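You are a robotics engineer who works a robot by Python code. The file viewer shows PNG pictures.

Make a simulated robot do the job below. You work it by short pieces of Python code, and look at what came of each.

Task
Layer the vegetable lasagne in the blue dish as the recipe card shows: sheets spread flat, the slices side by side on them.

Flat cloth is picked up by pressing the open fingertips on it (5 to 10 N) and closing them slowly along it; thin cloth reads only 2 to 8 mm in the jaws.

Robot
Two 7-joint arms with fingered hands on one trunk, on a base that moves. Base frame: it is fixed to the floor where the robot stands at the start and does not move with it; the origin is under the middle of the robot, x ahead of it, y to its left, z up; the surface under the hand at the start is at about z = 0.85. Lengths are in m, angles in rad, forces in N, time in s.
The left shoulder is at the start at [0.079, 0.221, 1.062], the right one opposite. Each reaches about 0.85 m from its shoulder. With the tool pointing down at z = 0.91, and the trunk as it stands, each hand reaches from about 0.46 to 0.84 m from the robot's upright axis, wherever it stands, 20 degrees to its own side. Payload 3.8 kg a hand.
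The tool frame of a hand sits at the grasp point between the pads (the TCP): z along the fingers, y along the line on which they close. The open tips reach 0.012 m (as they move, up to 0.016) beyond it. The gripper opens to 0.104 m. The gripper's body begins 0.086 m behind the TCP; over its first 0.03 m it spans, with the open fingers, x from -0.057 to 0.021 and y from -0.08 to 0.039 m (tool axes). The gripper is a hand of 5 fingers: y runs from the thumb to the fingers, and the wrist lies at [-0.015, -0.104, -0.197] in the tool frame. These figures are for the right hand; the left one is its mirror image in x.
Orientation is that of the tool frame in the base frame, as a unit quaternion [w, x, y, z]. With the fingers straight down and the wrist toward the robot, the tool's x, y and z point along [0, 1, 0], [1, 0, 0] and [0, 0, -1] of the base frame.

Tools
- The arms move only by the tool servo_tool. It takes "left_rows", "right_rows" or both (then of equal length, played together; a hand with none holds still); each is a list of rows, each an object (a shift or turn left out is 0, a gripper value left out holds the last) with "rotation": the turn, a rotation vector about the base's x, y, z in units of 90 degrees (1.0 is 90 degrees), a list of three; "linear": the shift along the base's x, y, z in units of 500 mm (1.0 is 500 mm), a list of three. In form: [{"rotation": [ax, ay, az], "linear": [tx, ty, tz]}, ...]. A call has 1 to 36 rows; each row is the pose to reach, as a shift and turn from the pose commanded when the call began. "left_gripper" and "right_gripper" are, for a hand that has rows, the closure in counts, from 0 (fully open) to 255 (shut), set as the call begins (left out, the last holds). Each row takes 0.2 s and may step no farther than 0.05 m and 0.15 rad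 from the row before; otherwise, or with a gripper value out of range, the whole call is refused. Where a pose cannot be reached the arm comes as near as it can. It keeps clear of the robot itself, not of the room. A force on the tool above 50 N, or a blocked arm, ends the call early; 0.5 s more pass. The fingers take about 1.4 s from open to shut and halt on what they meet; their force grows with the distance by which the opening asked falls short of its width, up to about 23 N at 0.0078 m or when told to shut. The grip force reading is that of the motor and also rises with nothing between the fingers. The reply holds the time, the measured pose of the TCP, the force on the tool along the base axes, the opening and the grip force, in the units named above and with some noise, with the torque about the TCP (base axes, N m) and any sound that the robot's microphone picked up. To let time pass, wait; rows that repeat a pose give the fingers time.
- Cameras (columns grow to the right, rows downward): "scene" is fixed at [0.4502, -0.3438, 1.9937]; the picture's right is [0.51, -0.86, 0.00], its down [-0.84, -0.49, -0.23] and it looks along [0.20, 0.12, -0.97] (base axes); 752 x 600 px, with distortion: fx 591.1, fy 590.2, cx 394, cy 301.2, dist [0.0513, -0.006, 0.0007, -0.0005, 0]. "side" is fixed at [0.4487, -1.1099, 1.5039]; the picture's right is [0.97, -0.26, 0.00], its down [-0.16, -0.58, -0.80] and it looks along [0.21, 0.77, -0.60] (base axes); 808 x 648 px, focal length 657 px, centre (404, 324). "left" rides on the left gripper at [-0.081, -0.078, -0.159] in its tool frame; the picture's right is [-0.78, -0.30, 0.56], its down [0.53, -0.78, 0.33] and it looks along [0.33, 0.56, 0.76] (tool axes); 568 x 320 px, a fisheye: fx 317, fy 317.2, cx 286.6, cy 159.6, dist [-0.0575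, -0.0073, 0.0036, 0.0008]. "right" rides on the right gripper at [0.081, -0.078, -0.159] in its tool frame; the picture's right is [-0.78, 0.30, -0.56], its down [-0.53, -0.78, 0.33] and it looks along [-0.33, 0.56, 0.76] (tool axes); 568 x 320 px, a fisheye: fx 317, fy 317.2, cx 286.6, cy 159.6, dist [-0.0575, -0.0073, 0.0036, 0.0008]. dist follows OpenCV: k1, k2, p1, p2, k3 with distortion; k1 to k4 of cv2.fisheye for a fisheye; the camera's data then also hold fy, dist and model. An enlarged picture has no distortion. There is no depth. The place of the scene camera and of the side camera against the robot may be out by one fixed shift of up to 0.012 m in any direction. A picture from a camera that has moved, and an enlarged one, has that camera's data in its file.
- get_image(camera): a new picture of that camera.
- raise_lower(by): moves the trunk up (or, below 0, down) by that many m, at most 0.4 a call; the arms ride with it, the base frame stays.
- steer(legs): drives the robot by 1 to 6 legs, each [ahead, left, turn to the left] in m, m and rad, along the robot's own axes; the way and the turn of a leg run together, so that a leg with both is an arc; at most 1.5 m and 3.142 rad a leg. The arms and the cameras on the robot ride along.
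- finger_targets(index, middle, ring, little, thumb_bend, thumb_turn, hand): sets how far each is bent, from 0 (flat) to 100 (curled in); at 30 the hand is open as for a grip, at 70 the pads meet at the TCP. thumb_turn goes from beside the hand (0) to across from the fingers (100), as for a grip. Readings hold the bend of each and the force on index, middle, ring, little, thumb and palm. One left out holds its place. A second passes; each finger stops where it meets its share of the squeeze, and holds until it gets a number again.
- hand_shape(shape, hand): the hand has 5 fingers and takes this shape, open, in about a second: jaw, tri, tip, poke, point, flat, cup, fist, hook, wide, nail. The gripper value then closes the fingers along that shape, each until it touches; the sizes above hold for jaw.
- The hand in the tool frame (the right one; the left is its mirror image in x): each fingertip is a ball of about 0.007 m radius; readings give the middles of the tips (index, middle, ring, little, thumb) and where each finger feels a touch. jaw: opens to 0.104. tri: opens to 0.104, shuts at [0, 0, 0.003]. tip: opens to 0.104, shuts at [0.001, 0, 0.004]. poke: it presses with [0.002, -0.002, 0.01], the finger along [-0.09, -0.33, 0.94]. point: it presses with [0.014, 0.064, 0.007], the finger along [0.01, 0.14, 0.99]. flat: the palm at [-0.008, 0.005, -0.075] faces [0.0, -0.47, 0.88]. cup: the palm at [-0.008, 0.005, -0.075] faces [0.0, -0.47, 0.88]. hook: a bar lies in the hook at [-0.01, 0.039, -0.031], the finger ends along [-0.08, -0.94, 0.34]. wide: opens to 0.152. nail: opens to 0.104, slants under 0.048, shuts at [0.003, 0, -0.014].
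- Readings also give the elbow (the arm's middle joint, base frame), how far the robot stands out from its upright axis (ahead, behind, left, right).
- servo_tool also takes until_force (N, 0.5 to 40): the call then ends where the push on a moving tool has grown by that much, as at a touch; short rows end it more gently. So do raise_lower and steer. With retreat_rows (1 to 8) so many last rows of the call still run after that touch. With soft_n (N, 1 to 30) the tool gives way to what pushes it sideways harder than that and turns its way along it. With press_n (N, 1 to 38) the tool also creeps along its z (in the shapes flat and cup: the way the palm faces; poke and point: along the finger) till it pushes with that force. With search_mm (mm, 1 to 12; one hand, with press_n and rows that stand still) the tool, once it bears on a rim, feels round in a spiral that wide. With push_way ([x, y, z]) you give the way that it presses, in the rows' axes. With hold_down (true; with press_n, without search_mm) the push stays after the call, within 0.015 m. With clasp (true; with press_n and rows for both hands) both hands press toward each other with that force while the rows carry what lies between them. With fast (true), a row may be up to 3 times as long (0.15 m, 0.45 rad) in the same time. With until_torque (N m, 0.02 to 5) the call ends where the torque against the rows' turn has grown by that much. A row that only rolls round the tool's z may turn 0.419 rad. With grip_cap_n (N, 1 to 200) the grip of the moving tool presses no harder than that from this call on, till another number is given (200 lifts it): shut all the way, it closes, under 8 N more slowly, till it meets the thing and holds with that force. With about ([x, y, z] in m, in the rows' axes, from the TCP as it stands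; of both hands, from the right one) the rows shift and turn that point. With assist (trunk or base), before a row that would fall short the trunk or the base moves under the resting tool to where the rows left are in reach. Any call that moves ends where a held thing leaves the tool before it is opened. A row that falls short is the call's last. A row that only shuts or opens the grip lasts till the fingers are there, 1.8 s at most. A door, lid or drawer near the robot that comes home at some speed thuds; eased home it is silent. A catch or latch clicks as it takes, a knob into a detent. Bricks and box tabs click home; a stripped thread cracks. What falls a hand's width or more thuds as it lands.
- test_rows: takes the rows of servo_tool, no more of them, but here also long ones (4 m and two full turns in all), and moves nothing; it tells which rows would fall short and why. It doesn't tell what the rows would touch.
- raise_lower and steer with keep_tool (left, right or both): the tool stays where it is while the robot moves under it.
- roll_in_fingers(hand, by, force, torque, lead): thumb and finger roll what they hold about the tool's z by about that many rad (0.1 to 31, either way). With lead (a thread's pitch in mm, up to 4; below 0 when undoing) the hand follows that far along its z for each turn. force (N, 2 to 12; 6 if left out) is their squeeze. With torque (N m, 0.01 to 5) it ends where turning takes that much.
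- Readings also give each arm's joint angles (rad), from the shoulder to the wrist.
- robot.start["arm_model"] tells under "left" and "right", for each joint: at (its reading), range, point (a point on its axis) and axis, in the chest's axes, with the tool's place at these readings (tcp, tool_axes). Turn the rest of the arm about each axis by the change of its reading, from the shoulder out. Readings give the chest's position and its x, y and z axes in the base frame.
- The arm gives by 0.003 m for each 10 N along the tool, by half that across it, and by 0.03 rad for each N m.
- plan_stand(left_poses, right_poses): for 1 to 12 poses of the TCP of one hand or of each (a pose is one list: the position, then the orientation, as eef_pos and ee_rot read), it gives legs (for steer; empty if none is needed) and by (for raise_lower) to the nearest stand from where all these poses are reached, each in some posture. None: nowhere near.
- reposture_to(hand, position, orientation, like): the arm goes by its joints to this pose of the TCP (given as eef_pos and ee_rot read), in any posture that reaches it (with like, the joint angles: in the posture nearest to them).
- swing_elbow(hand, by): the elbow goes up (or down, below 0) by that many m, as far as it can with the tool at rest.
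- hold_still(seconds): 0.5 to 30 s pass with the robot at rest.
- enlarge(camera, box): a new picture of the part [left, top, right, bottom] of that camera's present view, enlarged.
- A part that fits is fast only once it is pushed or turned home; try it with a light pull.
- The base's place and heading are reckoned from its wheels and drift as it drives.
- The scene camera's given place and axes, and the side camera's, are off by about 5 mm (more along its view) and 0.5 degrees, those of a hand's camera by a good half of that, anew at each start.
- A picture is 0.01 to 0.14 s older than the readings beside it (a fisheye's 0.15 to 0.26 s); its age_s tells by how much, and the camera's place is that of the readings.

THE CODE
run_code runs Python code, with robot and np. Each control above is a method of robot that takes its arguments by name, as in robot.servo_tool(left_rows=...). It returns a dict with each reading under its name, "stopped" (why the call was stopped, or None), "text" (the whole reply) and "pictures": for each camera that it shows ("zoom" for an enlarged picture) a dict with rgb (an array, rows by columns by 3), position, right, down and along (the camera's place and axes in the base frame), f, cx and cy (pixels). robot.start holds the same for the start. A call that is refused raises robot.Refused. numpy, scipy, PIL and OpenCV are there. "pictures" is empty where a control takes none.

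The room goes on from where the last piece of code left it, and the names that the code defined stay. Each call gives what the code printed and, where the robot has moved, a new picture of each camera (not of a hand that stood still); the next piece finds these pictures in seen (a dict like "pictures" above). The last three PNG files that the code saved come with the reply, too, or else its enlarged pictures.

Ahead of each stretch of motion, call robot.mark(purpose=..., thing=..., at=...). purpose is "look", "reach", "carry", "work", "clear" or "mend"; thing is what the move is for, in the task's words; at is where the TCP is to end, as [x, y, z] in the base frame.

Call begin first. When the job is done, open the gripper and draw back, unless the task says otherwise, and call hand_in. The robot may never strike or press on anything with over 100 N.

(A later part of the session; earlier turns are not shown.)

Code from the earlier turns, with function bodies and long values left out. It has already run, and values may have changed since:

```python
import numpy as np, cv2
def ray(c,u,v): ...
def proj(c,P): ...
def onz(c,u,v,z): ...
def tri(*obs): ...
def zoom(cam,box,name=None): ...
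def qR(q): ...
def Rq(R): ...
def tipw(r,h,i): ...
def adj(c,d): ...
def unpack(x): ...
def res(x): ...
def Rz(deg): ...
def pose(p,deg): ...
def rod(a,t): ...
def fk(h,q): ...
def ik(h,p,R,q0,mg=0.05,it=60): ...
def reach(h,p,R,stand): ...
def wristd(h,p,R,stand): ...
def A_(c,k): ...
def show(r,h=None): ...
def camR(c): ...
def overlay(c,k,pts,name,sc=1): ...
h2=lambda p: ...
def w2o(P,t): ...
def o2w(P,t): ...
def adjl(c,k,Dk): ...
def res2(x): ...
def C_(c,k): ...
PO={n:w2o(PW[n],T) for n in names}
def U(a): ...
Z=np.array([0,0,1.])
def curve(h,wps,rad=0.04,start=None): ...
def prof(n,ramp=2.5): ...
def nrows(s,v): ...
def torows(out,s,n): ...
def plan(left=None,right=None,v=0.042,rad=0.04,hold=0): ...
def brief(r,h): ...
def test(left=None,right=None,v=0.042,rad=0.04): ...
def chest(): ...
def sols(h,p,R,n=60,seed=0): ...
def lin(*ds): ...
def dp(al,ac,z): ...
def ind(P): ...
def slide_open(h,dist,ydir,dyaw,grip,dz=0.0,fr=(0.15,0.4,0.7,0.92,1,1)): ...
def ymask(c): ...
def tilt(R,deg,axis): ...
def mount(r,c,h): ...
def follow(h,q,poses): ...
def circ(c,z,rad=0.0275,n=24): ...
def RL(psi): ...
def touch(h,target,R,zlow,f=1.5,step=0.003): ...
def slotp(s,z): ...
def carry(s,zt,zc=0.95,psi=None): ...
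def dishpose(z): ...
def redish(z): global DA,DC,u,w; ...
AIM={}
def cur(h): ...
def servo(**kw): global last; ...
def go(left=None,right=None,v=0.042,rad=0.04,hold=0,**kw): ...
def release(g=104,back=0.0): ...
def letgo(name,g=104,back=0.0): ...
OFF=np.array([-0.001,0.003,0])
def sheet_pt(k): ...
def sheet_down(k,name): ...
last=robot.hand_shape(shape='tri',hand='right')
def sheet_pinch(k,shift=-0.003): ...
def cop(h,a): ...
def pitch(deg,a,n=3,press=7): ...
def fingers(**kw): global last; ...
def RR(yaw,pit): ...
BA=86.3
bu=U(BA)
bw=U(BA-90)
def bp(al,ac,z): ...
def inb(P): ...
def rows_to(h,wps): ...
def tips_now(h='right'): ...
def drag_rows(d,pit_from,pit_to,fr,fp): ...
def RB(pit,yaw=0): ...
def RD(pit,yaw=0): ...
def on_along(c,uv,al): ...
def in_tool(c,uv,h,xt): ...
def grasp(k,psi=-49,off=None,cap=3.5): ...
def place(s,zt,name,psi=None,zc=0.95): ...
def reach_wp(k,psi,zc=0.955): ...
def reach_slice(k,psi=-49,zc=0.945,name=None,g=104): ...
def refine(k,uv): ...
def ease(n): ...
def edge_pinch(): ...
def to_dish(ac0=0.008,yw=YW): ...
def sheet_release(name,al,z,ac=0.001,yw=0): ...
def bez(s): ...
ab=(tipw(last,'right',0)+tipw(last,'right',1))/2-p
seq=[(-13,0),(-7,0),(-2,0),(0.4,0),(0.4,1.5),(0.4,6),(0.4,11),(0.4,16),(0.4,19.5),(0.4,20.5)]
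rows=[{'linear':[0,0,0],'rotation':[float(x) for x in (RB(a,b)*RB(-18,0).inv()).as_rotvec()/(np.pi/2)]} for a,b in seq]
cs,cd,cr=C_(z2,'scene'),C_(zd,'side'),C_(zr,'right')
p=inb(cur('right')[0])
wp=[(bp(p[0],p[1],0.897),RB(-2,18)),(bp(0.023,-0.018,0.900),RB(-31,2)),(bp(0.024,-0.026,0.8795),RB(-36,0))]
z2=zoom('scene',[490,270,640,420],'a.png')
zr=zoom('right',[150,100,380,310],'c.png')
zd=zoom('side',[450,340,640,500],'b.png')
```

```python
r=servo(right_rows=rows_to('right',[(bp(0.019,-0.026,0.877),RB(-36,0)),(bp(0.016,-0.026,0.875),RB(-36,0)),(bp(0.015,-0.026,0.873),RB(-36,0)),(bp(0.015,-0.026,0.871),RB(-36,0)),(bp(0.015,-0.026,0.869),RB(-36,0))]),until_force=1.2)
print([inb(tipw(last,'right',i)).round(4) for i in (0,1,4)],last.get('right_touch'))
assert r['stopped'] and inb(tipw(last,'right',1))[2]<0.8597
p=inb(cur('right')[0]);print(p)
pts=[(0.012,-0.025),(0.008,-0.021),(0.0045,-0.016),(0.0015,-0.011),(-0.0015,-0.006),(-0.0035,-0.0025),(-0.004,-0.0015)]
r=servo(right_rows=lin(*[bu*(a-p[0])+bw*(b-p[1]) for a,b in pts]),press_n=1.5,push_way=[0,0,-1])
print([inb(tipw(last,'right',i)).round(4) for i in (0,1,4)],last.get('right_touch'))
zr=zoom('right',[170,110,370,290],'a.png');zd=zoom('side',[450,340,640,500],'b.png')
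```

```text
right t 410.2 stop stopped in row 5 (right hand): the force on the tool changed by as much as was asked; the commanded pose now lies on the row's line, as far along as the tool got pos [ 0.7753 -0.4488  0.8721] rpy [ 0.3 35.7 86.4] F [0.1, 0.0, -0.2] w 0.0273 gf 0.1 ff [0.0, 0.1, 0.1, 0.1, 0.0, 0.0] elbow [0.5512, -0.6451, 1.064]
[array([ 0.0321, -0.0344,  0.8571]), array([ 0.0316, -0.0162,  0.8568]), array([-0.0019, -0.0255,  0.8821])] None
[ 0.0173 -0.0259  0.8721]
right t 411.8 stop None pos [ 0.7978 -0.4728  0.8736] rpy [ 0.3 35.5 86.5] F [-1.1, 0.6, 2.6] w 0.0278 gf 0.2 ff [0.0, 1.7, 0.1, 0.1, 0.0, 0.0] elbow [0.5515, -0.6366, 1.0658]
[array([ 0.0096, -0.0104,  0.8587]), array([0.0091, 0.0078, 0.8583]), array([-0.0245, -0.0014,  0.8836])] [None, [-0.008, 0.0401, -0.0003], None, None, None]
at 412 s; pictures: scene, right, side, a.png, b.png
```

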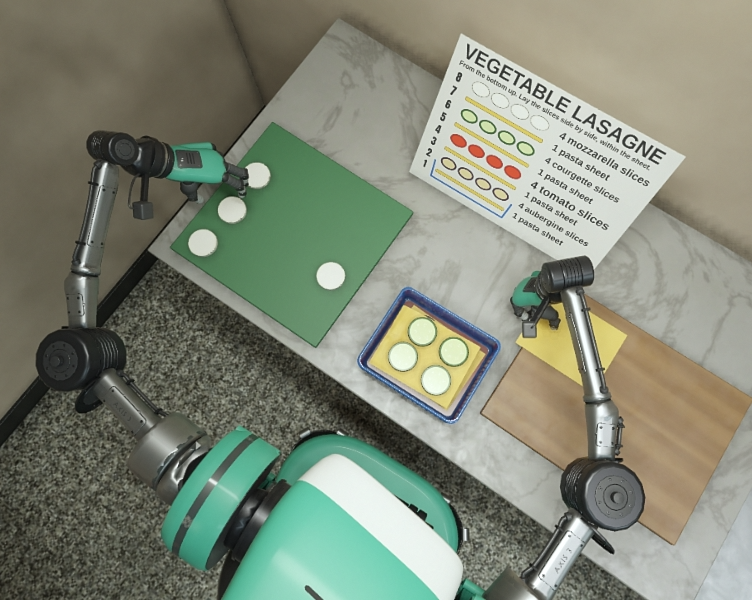

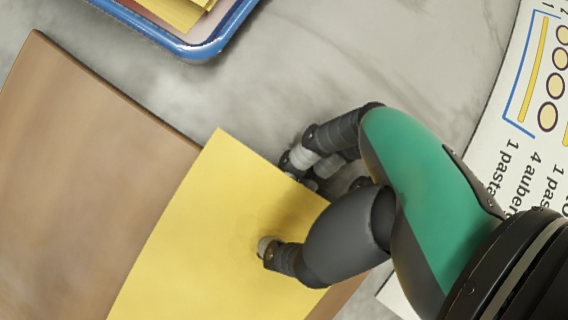

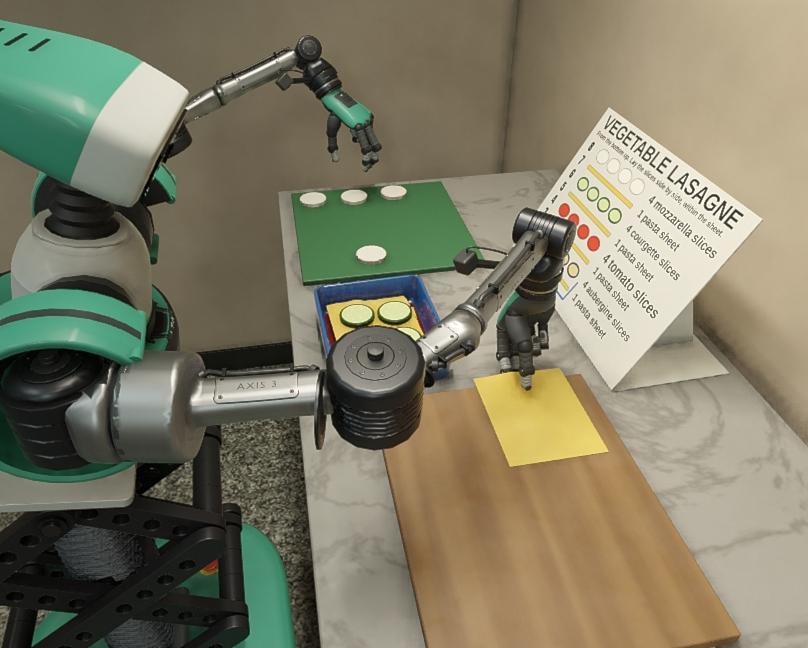

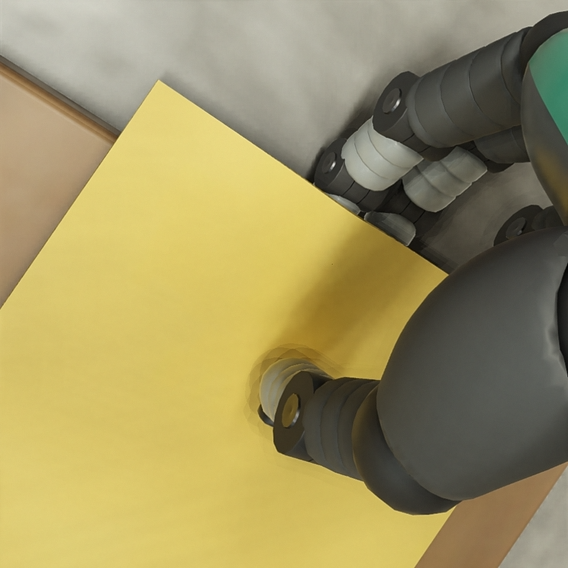

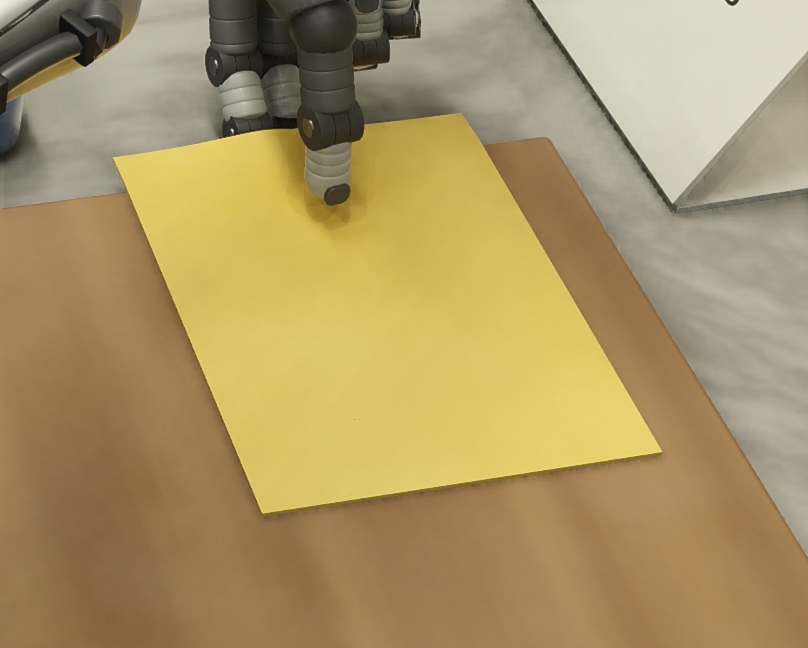

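```python
r=servo(right_rows=lin(bu*0.0015+Z*0.005,bu*0.002+Z*0.011))
r=servo(right_rows=lin(bu*0.002,bu*0.005+Z*0.0005,bu*0.007+Z*0.001,bu*0.007+Z*0.0015,bu*0.007+Z*0.002),right_gripper=255,grip_cap_n=20)
print(r['right_fingertips'],[inb(tipw(last,'right',i)).round(4) for i in (0,1,4)])
```

```text
right t 412.6 stop None pos [ 0.7975 -0.4723  0.883 ] rpy [ 0.4 35.7 86.4] F [-0.6, 0.3, -0.1] w 0.0274 gf 0.0 ff [0.1, 0.1, 0.0, 0.1, 0.0, 0.0] elbow [0.5516, -0.6371, 1.0692]
right t 414.1 stop None pos [ 0.7982 -0.4647  0.8858] rpy [ 0.4 35.7 86.4] F [0.4, 0.0, -0.6] w 0.0001 gf 10.9 ff [0.0, 0.0, 0.0, 0.0, 0.0, 0.0] elbow [0.5524, -0.6316, 1.0752]
[[0.0102, 0.0018, 0.0031], [-0.0083, 0.0029, 0.0054], [-0.025, -0.0071, -0.0557], [-0.0362, -0.0084, -0.0624], [0.0001, -0.0105, 0.0042]] [array([ 0.0026, -0.0122,  0.8823]), array([0.0021, 0.0063, 0.8797]), array([-0.008 , -0.0021,  0.8885])]
at 414 s; pictures: scene, right, side
```

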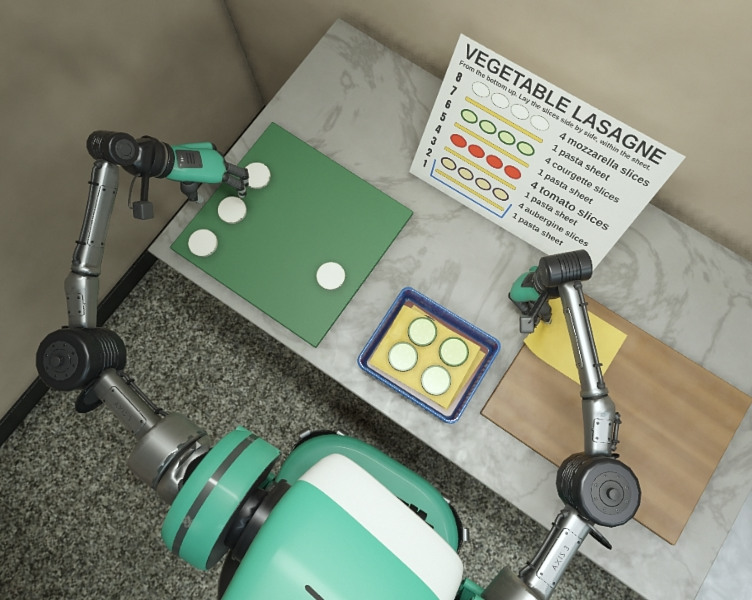

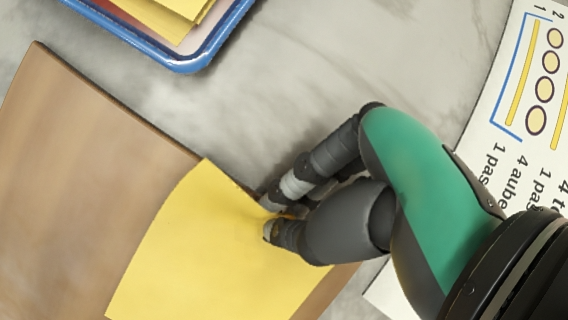

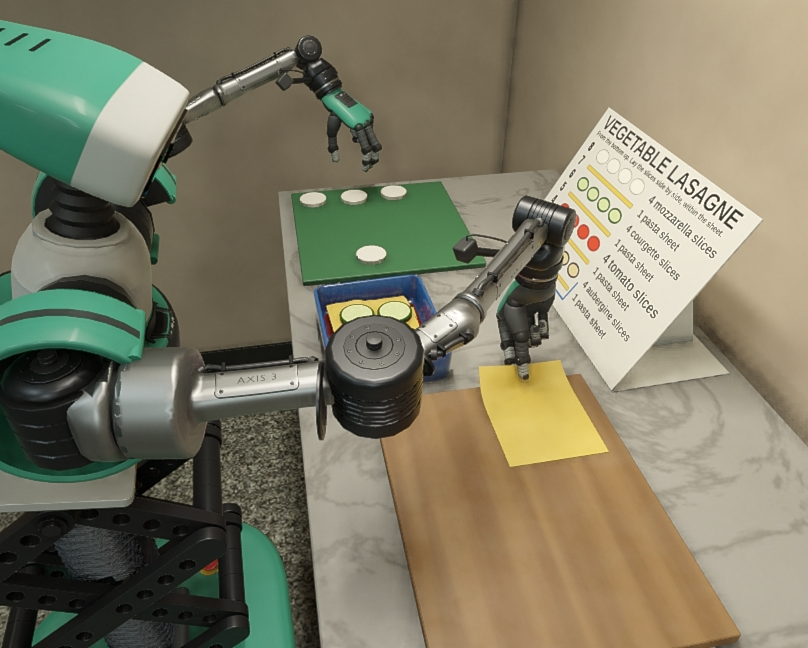

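```python
zr=zoom('right',[170,110,370,290],'a.png');zd=zoom('side',[460,330,620,450],'b.png')
```

```text
at 416 s; pictures: a.png, b.png
```

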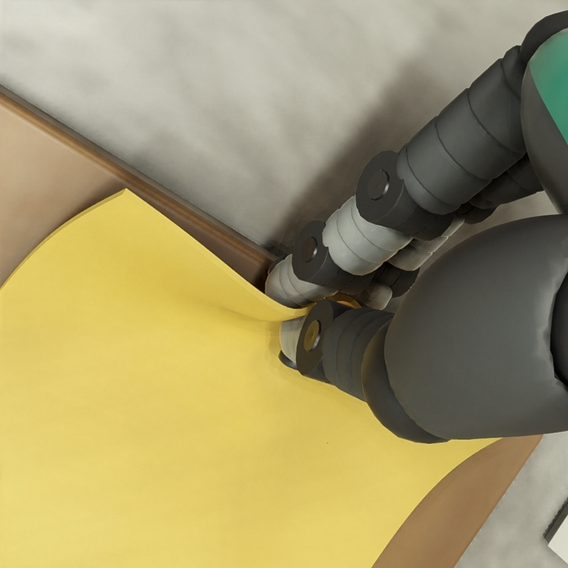

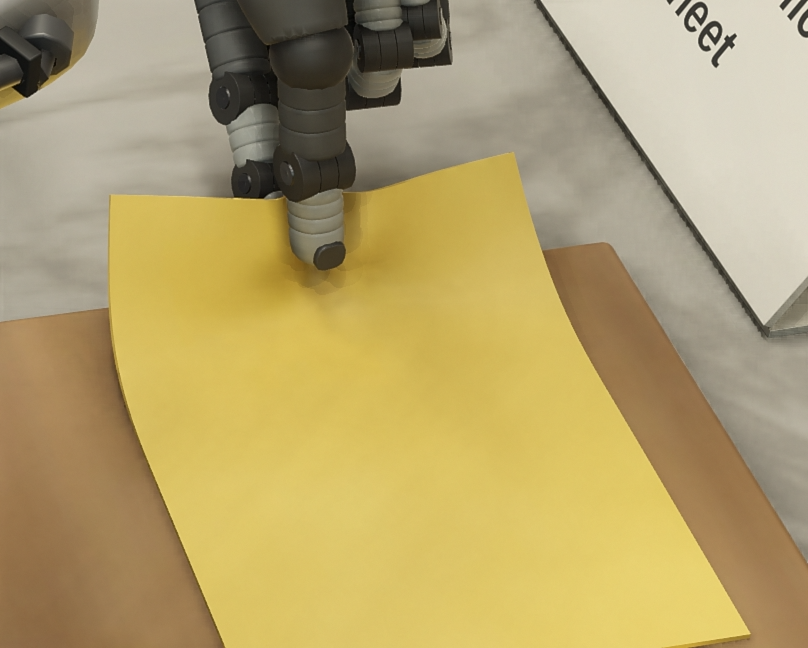

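```python
AIM.pop('right',None)
robot.mark(purpose='carry',thing='fourth pasta sheet',at=[float(x) for x in dp(0.064,0.0,0.918)])
r=to_dish(-0.0015,0.0)
```

```text
right t 419.1 stop None pos [ 0.623  -0.4524  1.0377] rpy [ 0.1 25.5 88. ] F [0.5, 0.6, -0.8] w 0.0001 gf 20.3 ff [0.0, 0.0, 0.0, 0.0, 0.0, 0.0] elbow [0.5145, -0.7356, 1.1232]
at 419 s; pictures: scene, right, side
```

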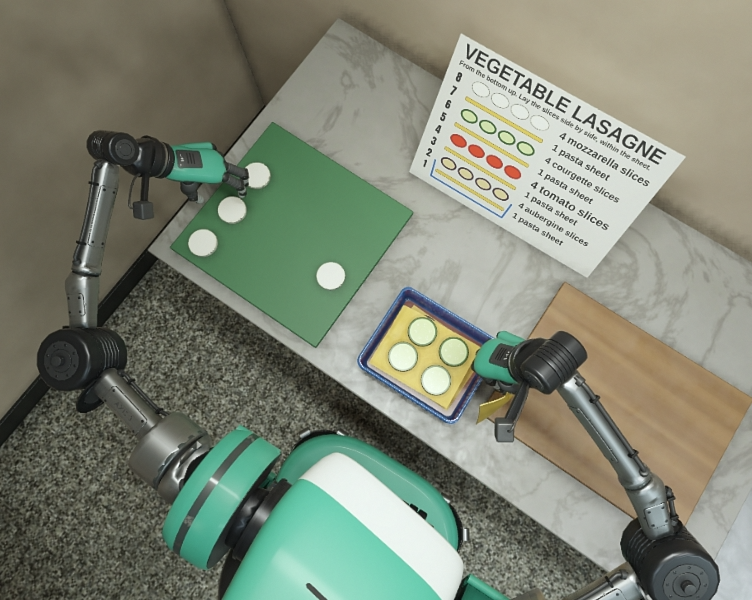

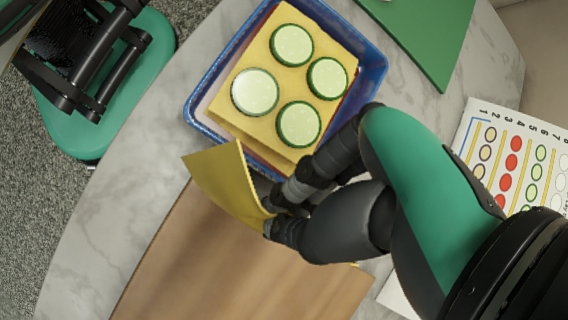

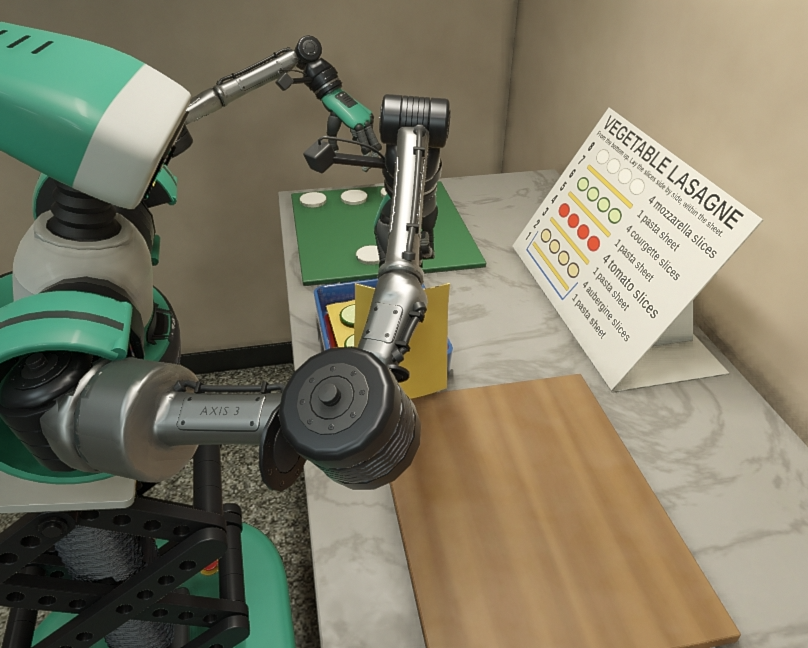

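```python
zd=zoom('side',[290,250,500,460],'b.png');zr=zoom('right',[110,100,390,320],'c.png');z2=zoom('scene',[440,320,560,440],'a.png')
```

```text
at 422 s; pictures: b.png, c.png, a.png
```

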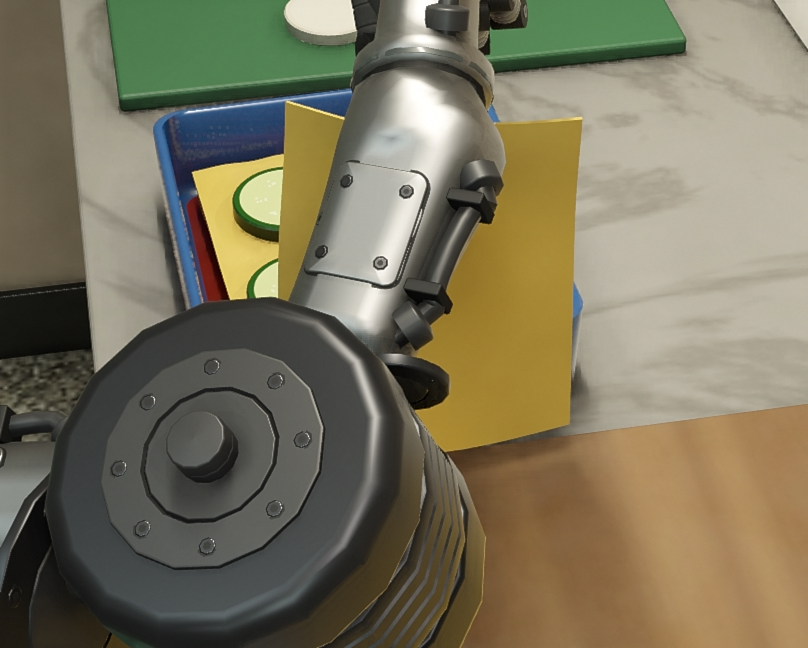

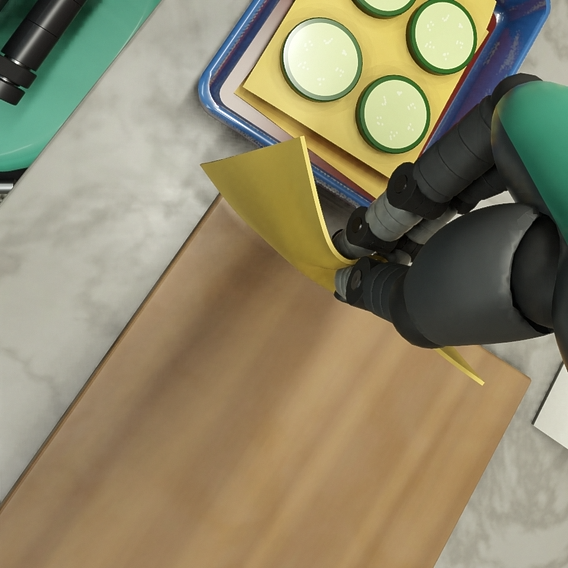

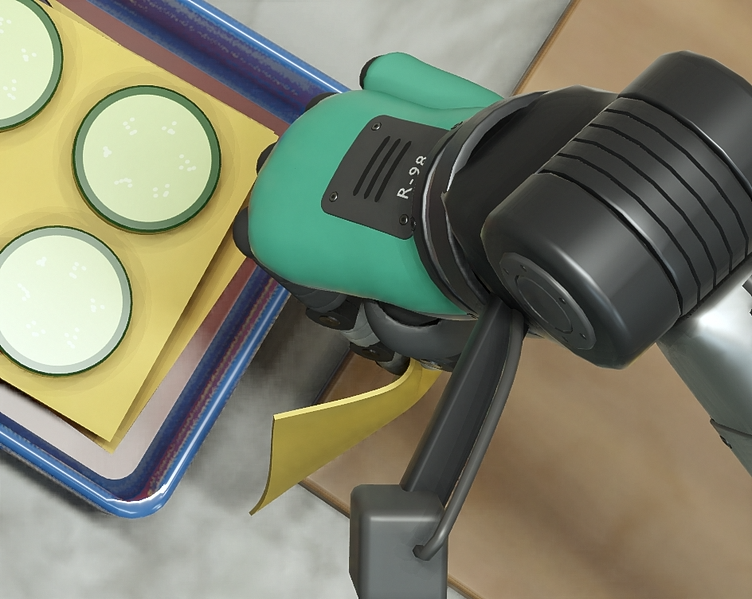

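```python
cs,cd,cr=C_(z2,'scene'),C_(zd,'side'),C_(zr,'right')
for n,o in dict(nt=[(cs,274,416),(cd,286,102),(cr,302,137)],nb=[(cs,250,514),(cr,200,164)],ft=[(cd,582,119),(cr,483,383)]).items():
    P,e=tri(*o);print(n,ind(P).round(4),e)
for al in (-0.125,-0.135,-0.145,-0.155): print(on_along(cd,(570,423),al),on_along(cd,(450,451),al))
print(ind(np.array(last['right_eef_pos'])),last['right_fingertips'])
```

```text
nt [-0.1097 -0.0486  1.0472] [0.0005, 0.0003, 0.0007]
nb [-0.1336 -0.0627  0.891 ] [0.0006, 0.0006]
ft [-0.152   0.064   1.0499] [0.0008, 0.0008]
[-0.125   0.0749  0.8594] [-0.125   0.0173  0.8539]
[-0.135   0.0715  0.869 ] [-0.135   0.0148  0.8636]
[-0.145   0.0682  0.8786] [-0.145   0.0123  0.8733]
[-0.155   0.0648  0.8882] [-0.155   0.0098  0.8829]
[-0.1341 -0.0004  1.0377] [[0.0092, 0.0007, 0.0043], [-0.009, -0.0003, 0.004], [-0.0252, -0.0049, -0.0649], [-0.0379, -0.0055, -0.0704], [0.0008, -0.0083, 0.0039]]
at 422 s; pictures: none, as the robot has not moved
```

```python
wp=[(dp(-0.13,-0.001,1.024),RD(-25,0.5)),(dp(-0.08,-0.001,0.991),RD(-28,1.5)),(dp(-0.02,-0.001,0.961),RD(-32,2)),(dp(0.03,-0.001,0.937),RD(-34,2)),(dp(0.062,-0.001,0.921),RD(-33,2))]
r=go(right=wp,v=0.018,rad=0.02)
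```

```text
right t 425.7 stop None pos [ 0.6269 -0.2559  0.9209] rpy [ 0.3 33.4 90.7] F [0.5, 0.7, -0.8] w 0.0001 gf 19.9 ff [0.1, 0.0, 0.0, 0.0, 0.1, 0.1] elbow [0.5493, -0.5508, 1.1087]
at 426 s; pictures: scene, right, side
```

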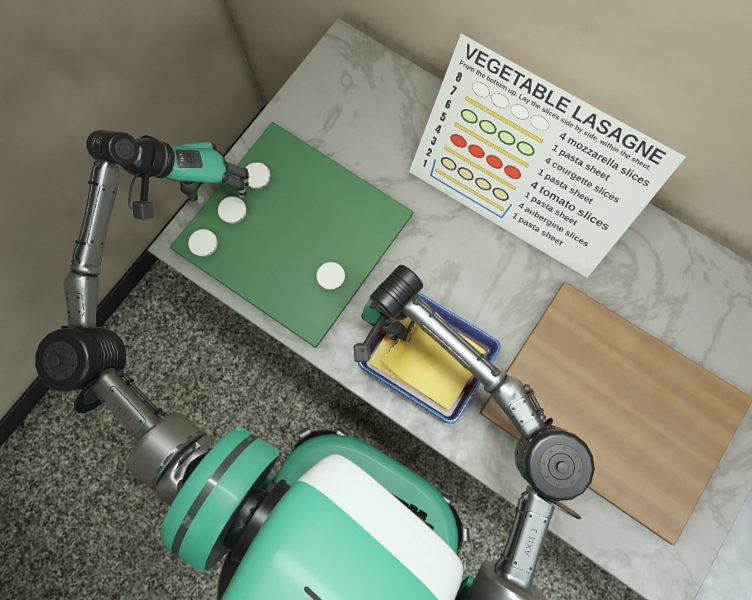

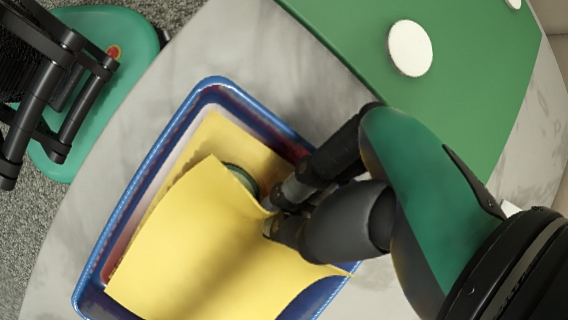

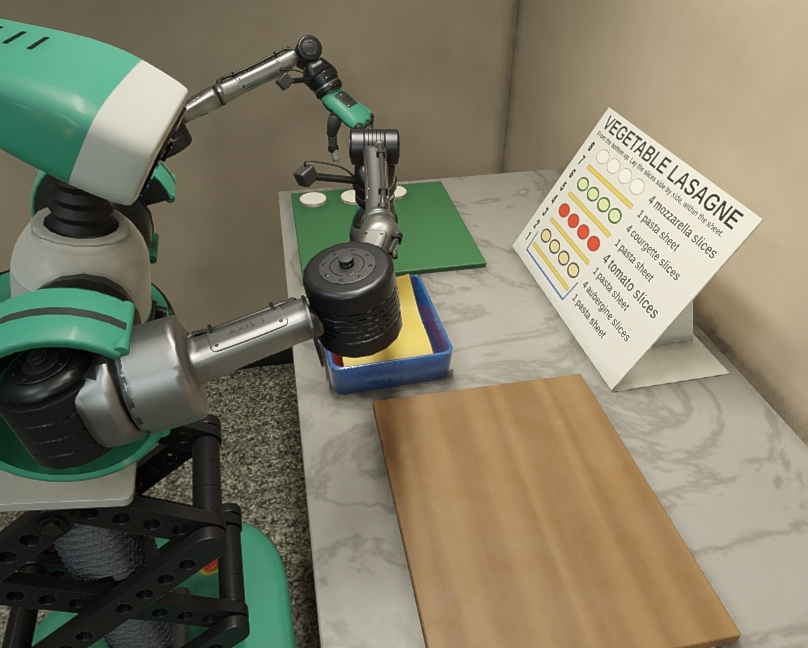

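```python
zs=zoom('scene',[340,270,520,440],'b.png');zr=zoom('right',[70,90,400,320],'c.png');zd=zoom('side',[300,260,470,400],'a.png')
```

```text
at 426 s; pictures: b.png, c.png, a.png
```

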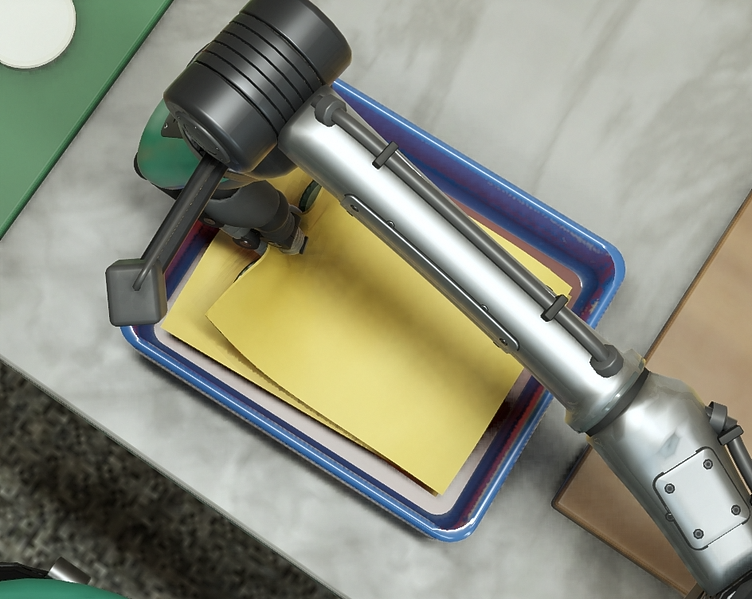

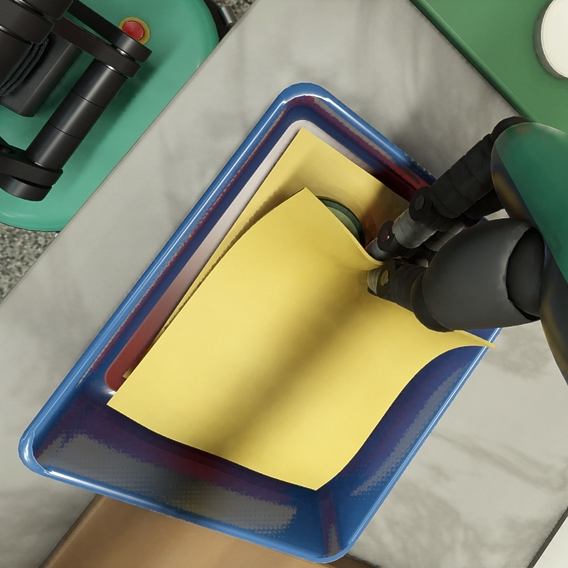

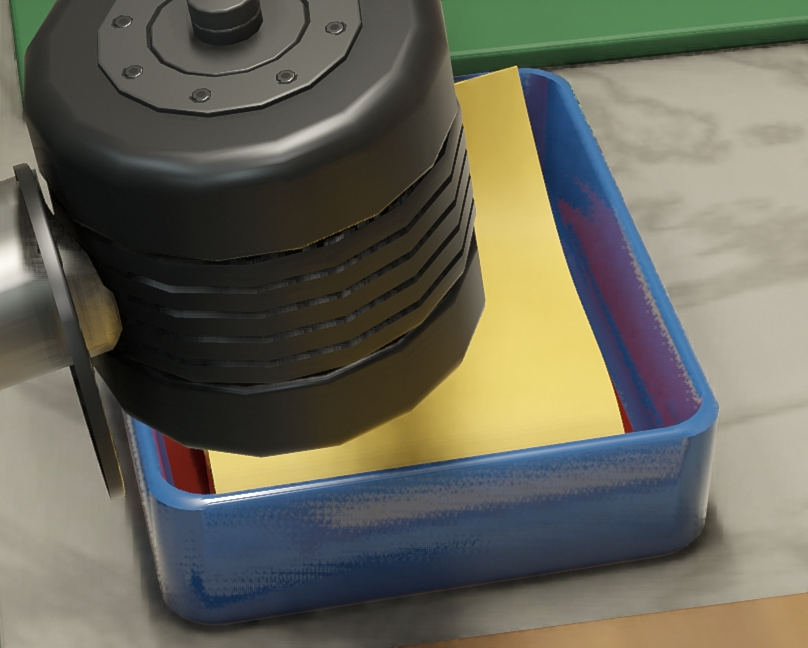

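```python
cs,cr=C_(zs,'scene'),C_(zr,'right')
P,e=tri((cs,442,495),(cr,107,404));print(ind(P).round(4),e);far=ind(onz(cr,316,490,P[2]));print(far.round(4),ind(onz(cr,215,453,P[2]+0.006)).round(4))
P2,e=tri((cs,207,314),(cr,306,187));print('near top',ind(P2).round(4),e)
```

```text
[-0.0833 -0.068   0.8766] [0.0002, 0.0002]
[-0.0855  0.0647  0.8766] [-0.0822 -0.0064  0.8826]
near top [ 0.069  -0.0562  0.908 ] [0.0002, 0.0002]
at 426 s; pictures: none, as the robot has not moved
```

```python
r=sheet_release('fourth pasta sheet',0.062,0.921,ac=-0.001,yw=2)
```

```text
right t 427.8 stop None pos [ 0.6272 -0.2559  0.9209] rpy [ 0.2 33.2 90.8] F [-0.3, -1.2, -0.5] w 0.0298 gf 0.0 ff [0.0, 0.0, 0.1, 0.0, 0.0, 0.0] elbow [0.5486, -0.5521, 1.1097]
[[0.0049, 0.0129, 0.0068], [-0.0112, 0.0092, 0.0045], [-0.025, -0.0045, -0.0648], [-0.0379, -0.0055, -0.0704], [-0.0033, -0.031, 0.0029]] [-0.01, 0.02, -0.03] [60.0, 68.0, 100.0, 100.0, 58.0, 100.0]
right t 429.7 stop None pos [ 0.6267 -0.2341  0.9497] rpy [ 0.1 26.2 90.6] F [0.0, 0.3, 0.5] w 0.0262 gf 0.0 ff [0.0, 0.0, 0.1, 0.1, 0.1, 0.0] elbow [0.5485, -0.5517, 1.1243]
at 430 s; pictures: scene, right, side
```

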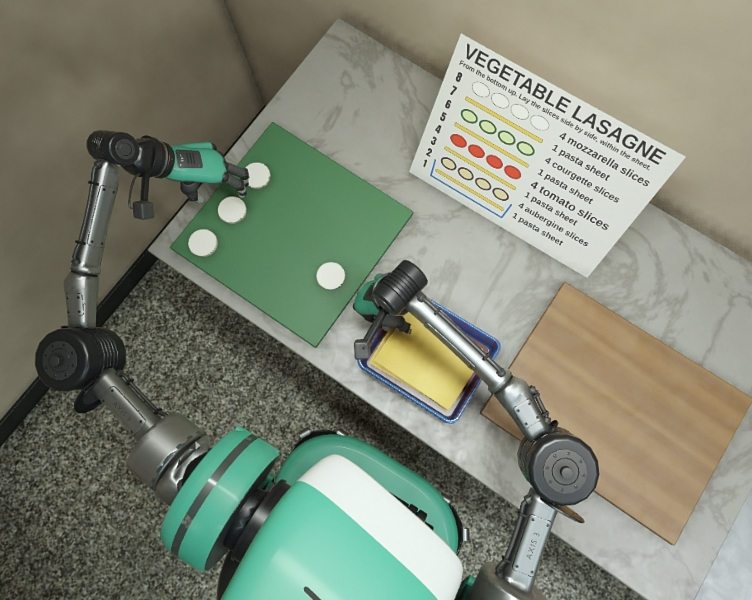

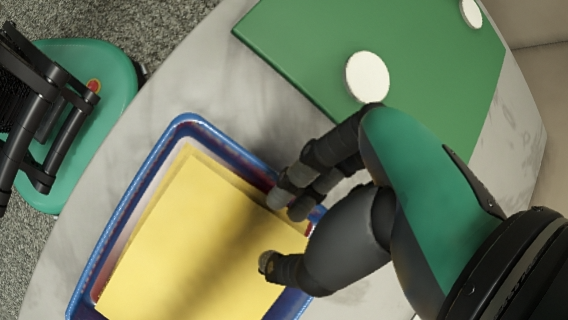

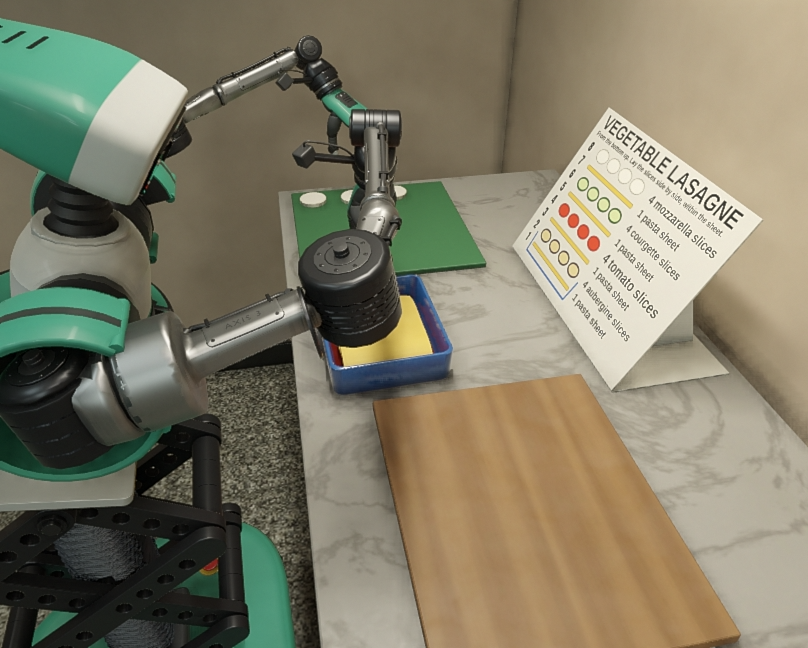

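```python
t=PO['M2']+OFF
robot.mark(purpose='reach',thing='mozzarella slice',at=[float(t[0]),float(t[1]),0.874])
wr=[(dp(0.065,0.0,0.99),RD(-20,1)),(dp(-0.12,0.01,1.01),RD(-8,-6)),(np.array([0.68,-0.66,1.01]),Rz(65))]
wl=[(np.r_[t[:2],0.925],RL(-45)),(np.r_[t[:2],0.886],RL(-45))]
test(right=wr)
r=go(left=wl,right=wr,v=0.042,rad=0.04,right_gripper=0)
zs=zoom('scene',[340,270,520,440],'b.png');zd=zoom('side',[300,260,470,400],'a.png');zl=zoom('left',[200,100,380,310],'c.png')
redish(zs)
```

```text
every row is in reach
right fingertips at the last pose, as now bent (base frame): [[0.678, -0.649, 1.006], [0.694, -0.657, 1.006], [0.701, -0.674, 1.075], [0.712, -0.68, 1.08], [0.671, -0.689, 1.007]]
left t 432.7 stop None pos [0.6799 0.172  0.8851] rpy [  0.   -0.3 -44.6] F [-0.9, -0.6, 0.0] w 0.0628 gf 0.1 ff [0.1, 0.1, 0.0, 0.1, 0.0, 0.0] elbow [0.3082, 0.1412, 1.0606]
right t 432.7 stop None pos [ 0.6788 -0.661   1.009 ] rpy [-0.2  0.2 65. ] F [0.6, 0.2, -0.1] w 0.0962 gf 0.0 ff [0.1, 0.0, 0.0, 0.1, 0.0, 0.0] elbow [0.3636, -0.8672, 1.0759]
dish [ 0.6266 -0.3183  0.    ] 88.6 (213.95948791503906, 179.54371643066406)
at 434 s; pictures: scene, right, left, side, b.png, a.png, c.png
```

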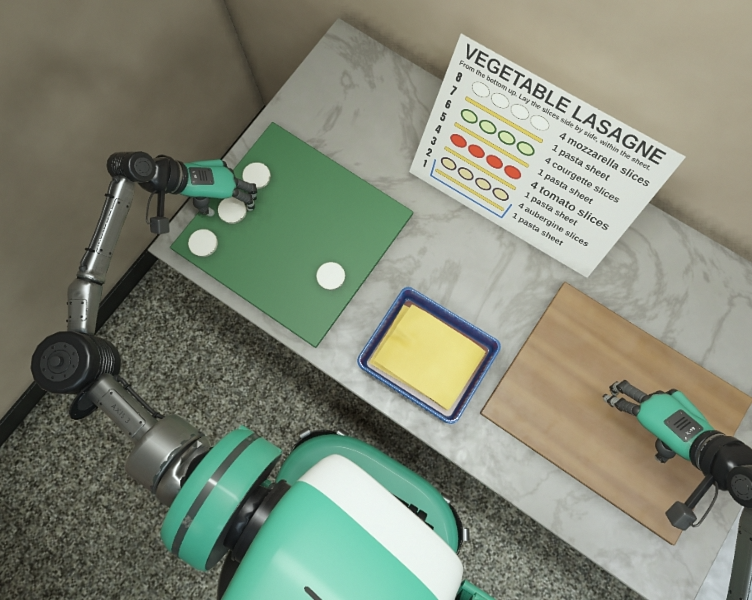

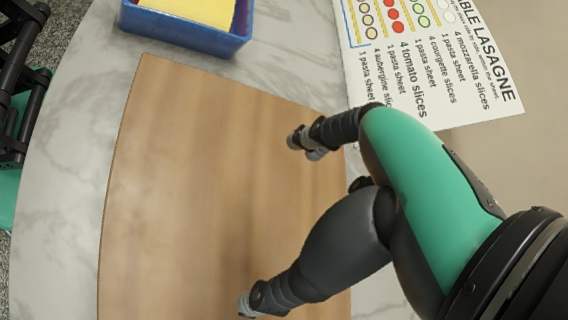

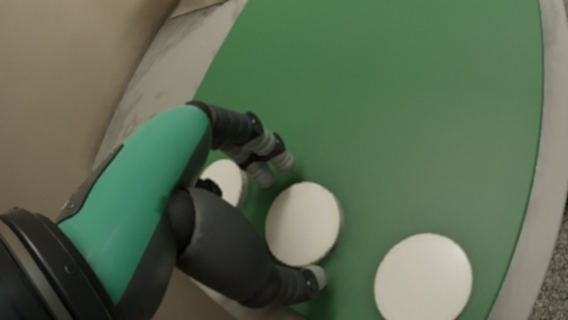

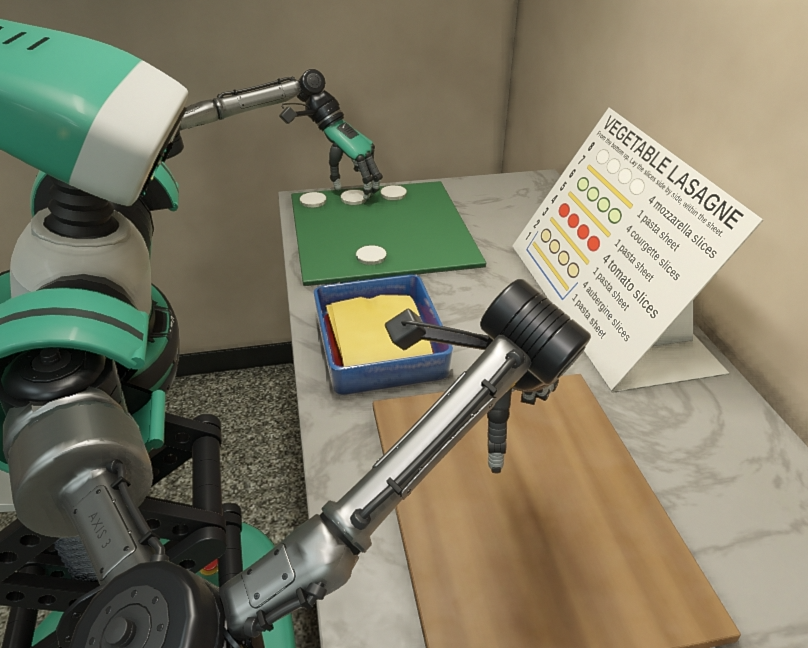

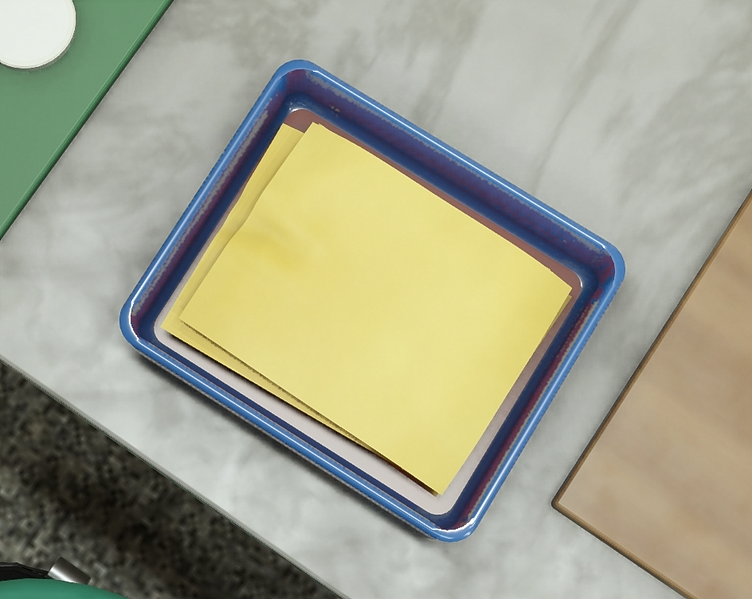

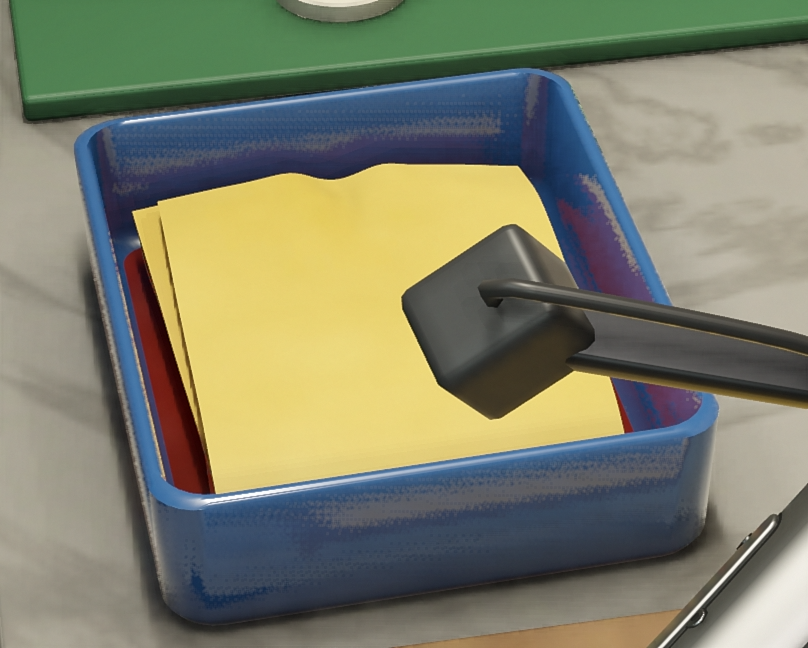

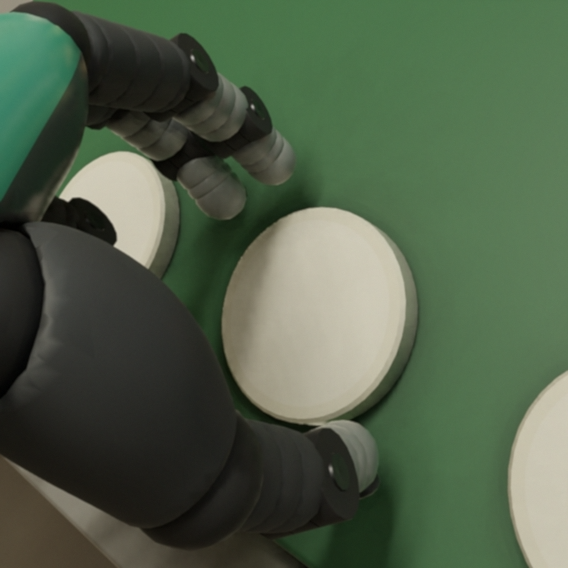

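```python
c=C_(zs,'scene');cn=np.array([ind(onz(c,*uv,0.885)) for uv in [(180,320),(312,122),(572,287),(439,495)]]);print(cn.round(4),cn.mean(0))
SLOT={'FR':(-0.036,0.029),'NR':(-0.035,-0.033),'NL':(0.036,-0.032),'FL':(0.035,0.030)}
r=grasp('M2',-45,off=refine('M2',(311,313)),cap=3)
r=place('FR',0.902,'mozzarella slice',psi=-50,zc=0.96)
zl=zoom('left',[190,80,420,310],'c.png');print(last['left_fingertips'])
```

```text
[[ 0.0815 -0.0638  0.885 ]
 [ 0.0789  0.065   0.885 ]
 [-0.0857  0.0618  0.885 ]
 [-0.0816 -0.0694  0.885 ]] [-0.0017 -0.0016  0.885 ]
off [-0.0017  0.0039  0.    ]
left t 437.7 stop stopped in row 5 (left hand): the force on the tool changed by as much as was asked; the commanded pose now lies on the row's line, as far along as the tool got pos [0.6799 0.1734 0.8738] rpy [  0.   -0.3 -44.6] F [0.8, 0.7, 1.3] w 0.0627 gf 0.0 ff [0.4, 0.0, 0.0, 0.0, 0.6, 0.0] elbow [0.3078, 0.1431, 1.059]
left t 438.5 stop None pos [0.6798 0.1736 0.8741] rpy [ -0.   -0.1 -44.6] F [-0.3, -0.6, 2.1] w 0.0507 gf 0.5 ff [0.6, 1.1, 0.0, 0.1, 2.7, 0.0] elbow [0.3078, 0.1431, 1.059]
[[-0.009, 0.0311, 0.0039], [0.0085, 0.0308, 0.004], [0.0248, -0.0069, -0.056], [0.0369, -0.0072, -0.0607], [-0.0003, -0.0351, 0.003]]
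left t 443.0 stop None pos [ 0.6522 -0.3558  0.908 ] rpy [ -0.1  -0.7 -50.2] F [0.2, 0.1, -0.1] w 0.0423 gf 3.2 ff [1.0, 1.7, 0.0, 0.1, 2.5, 0.0] elbow [0.4868, 0.0282, 1.0022]
left t 444.5 stop stopped in row 5 (left hand): the force on the tool changed by as much as was asked; the commanded pose now lies on the row's line, as far along as the tool got pos [ 0.6544 -0.3566  0.901 ] rpy [ -0.1  -0.7 -50.2] F [-0.5, -0.4, 0.0] w 0.0428 gf 2.4 ff [1.6, 2.1, 0.0, 0.0, 3.5, 0.0] elbow [0.4865, 0.0287, 0.998]
[[-0.0084, 0.0267, 0.0047], [0.0089, 0.027, 0.004], [0.0252, -0.0065, -0.0612], [0.0363, -0.0074, -0.0655], [-0.0008, -0.0303, 0.003]]
at 445 s; pictures: scene, left, side, c.png
```

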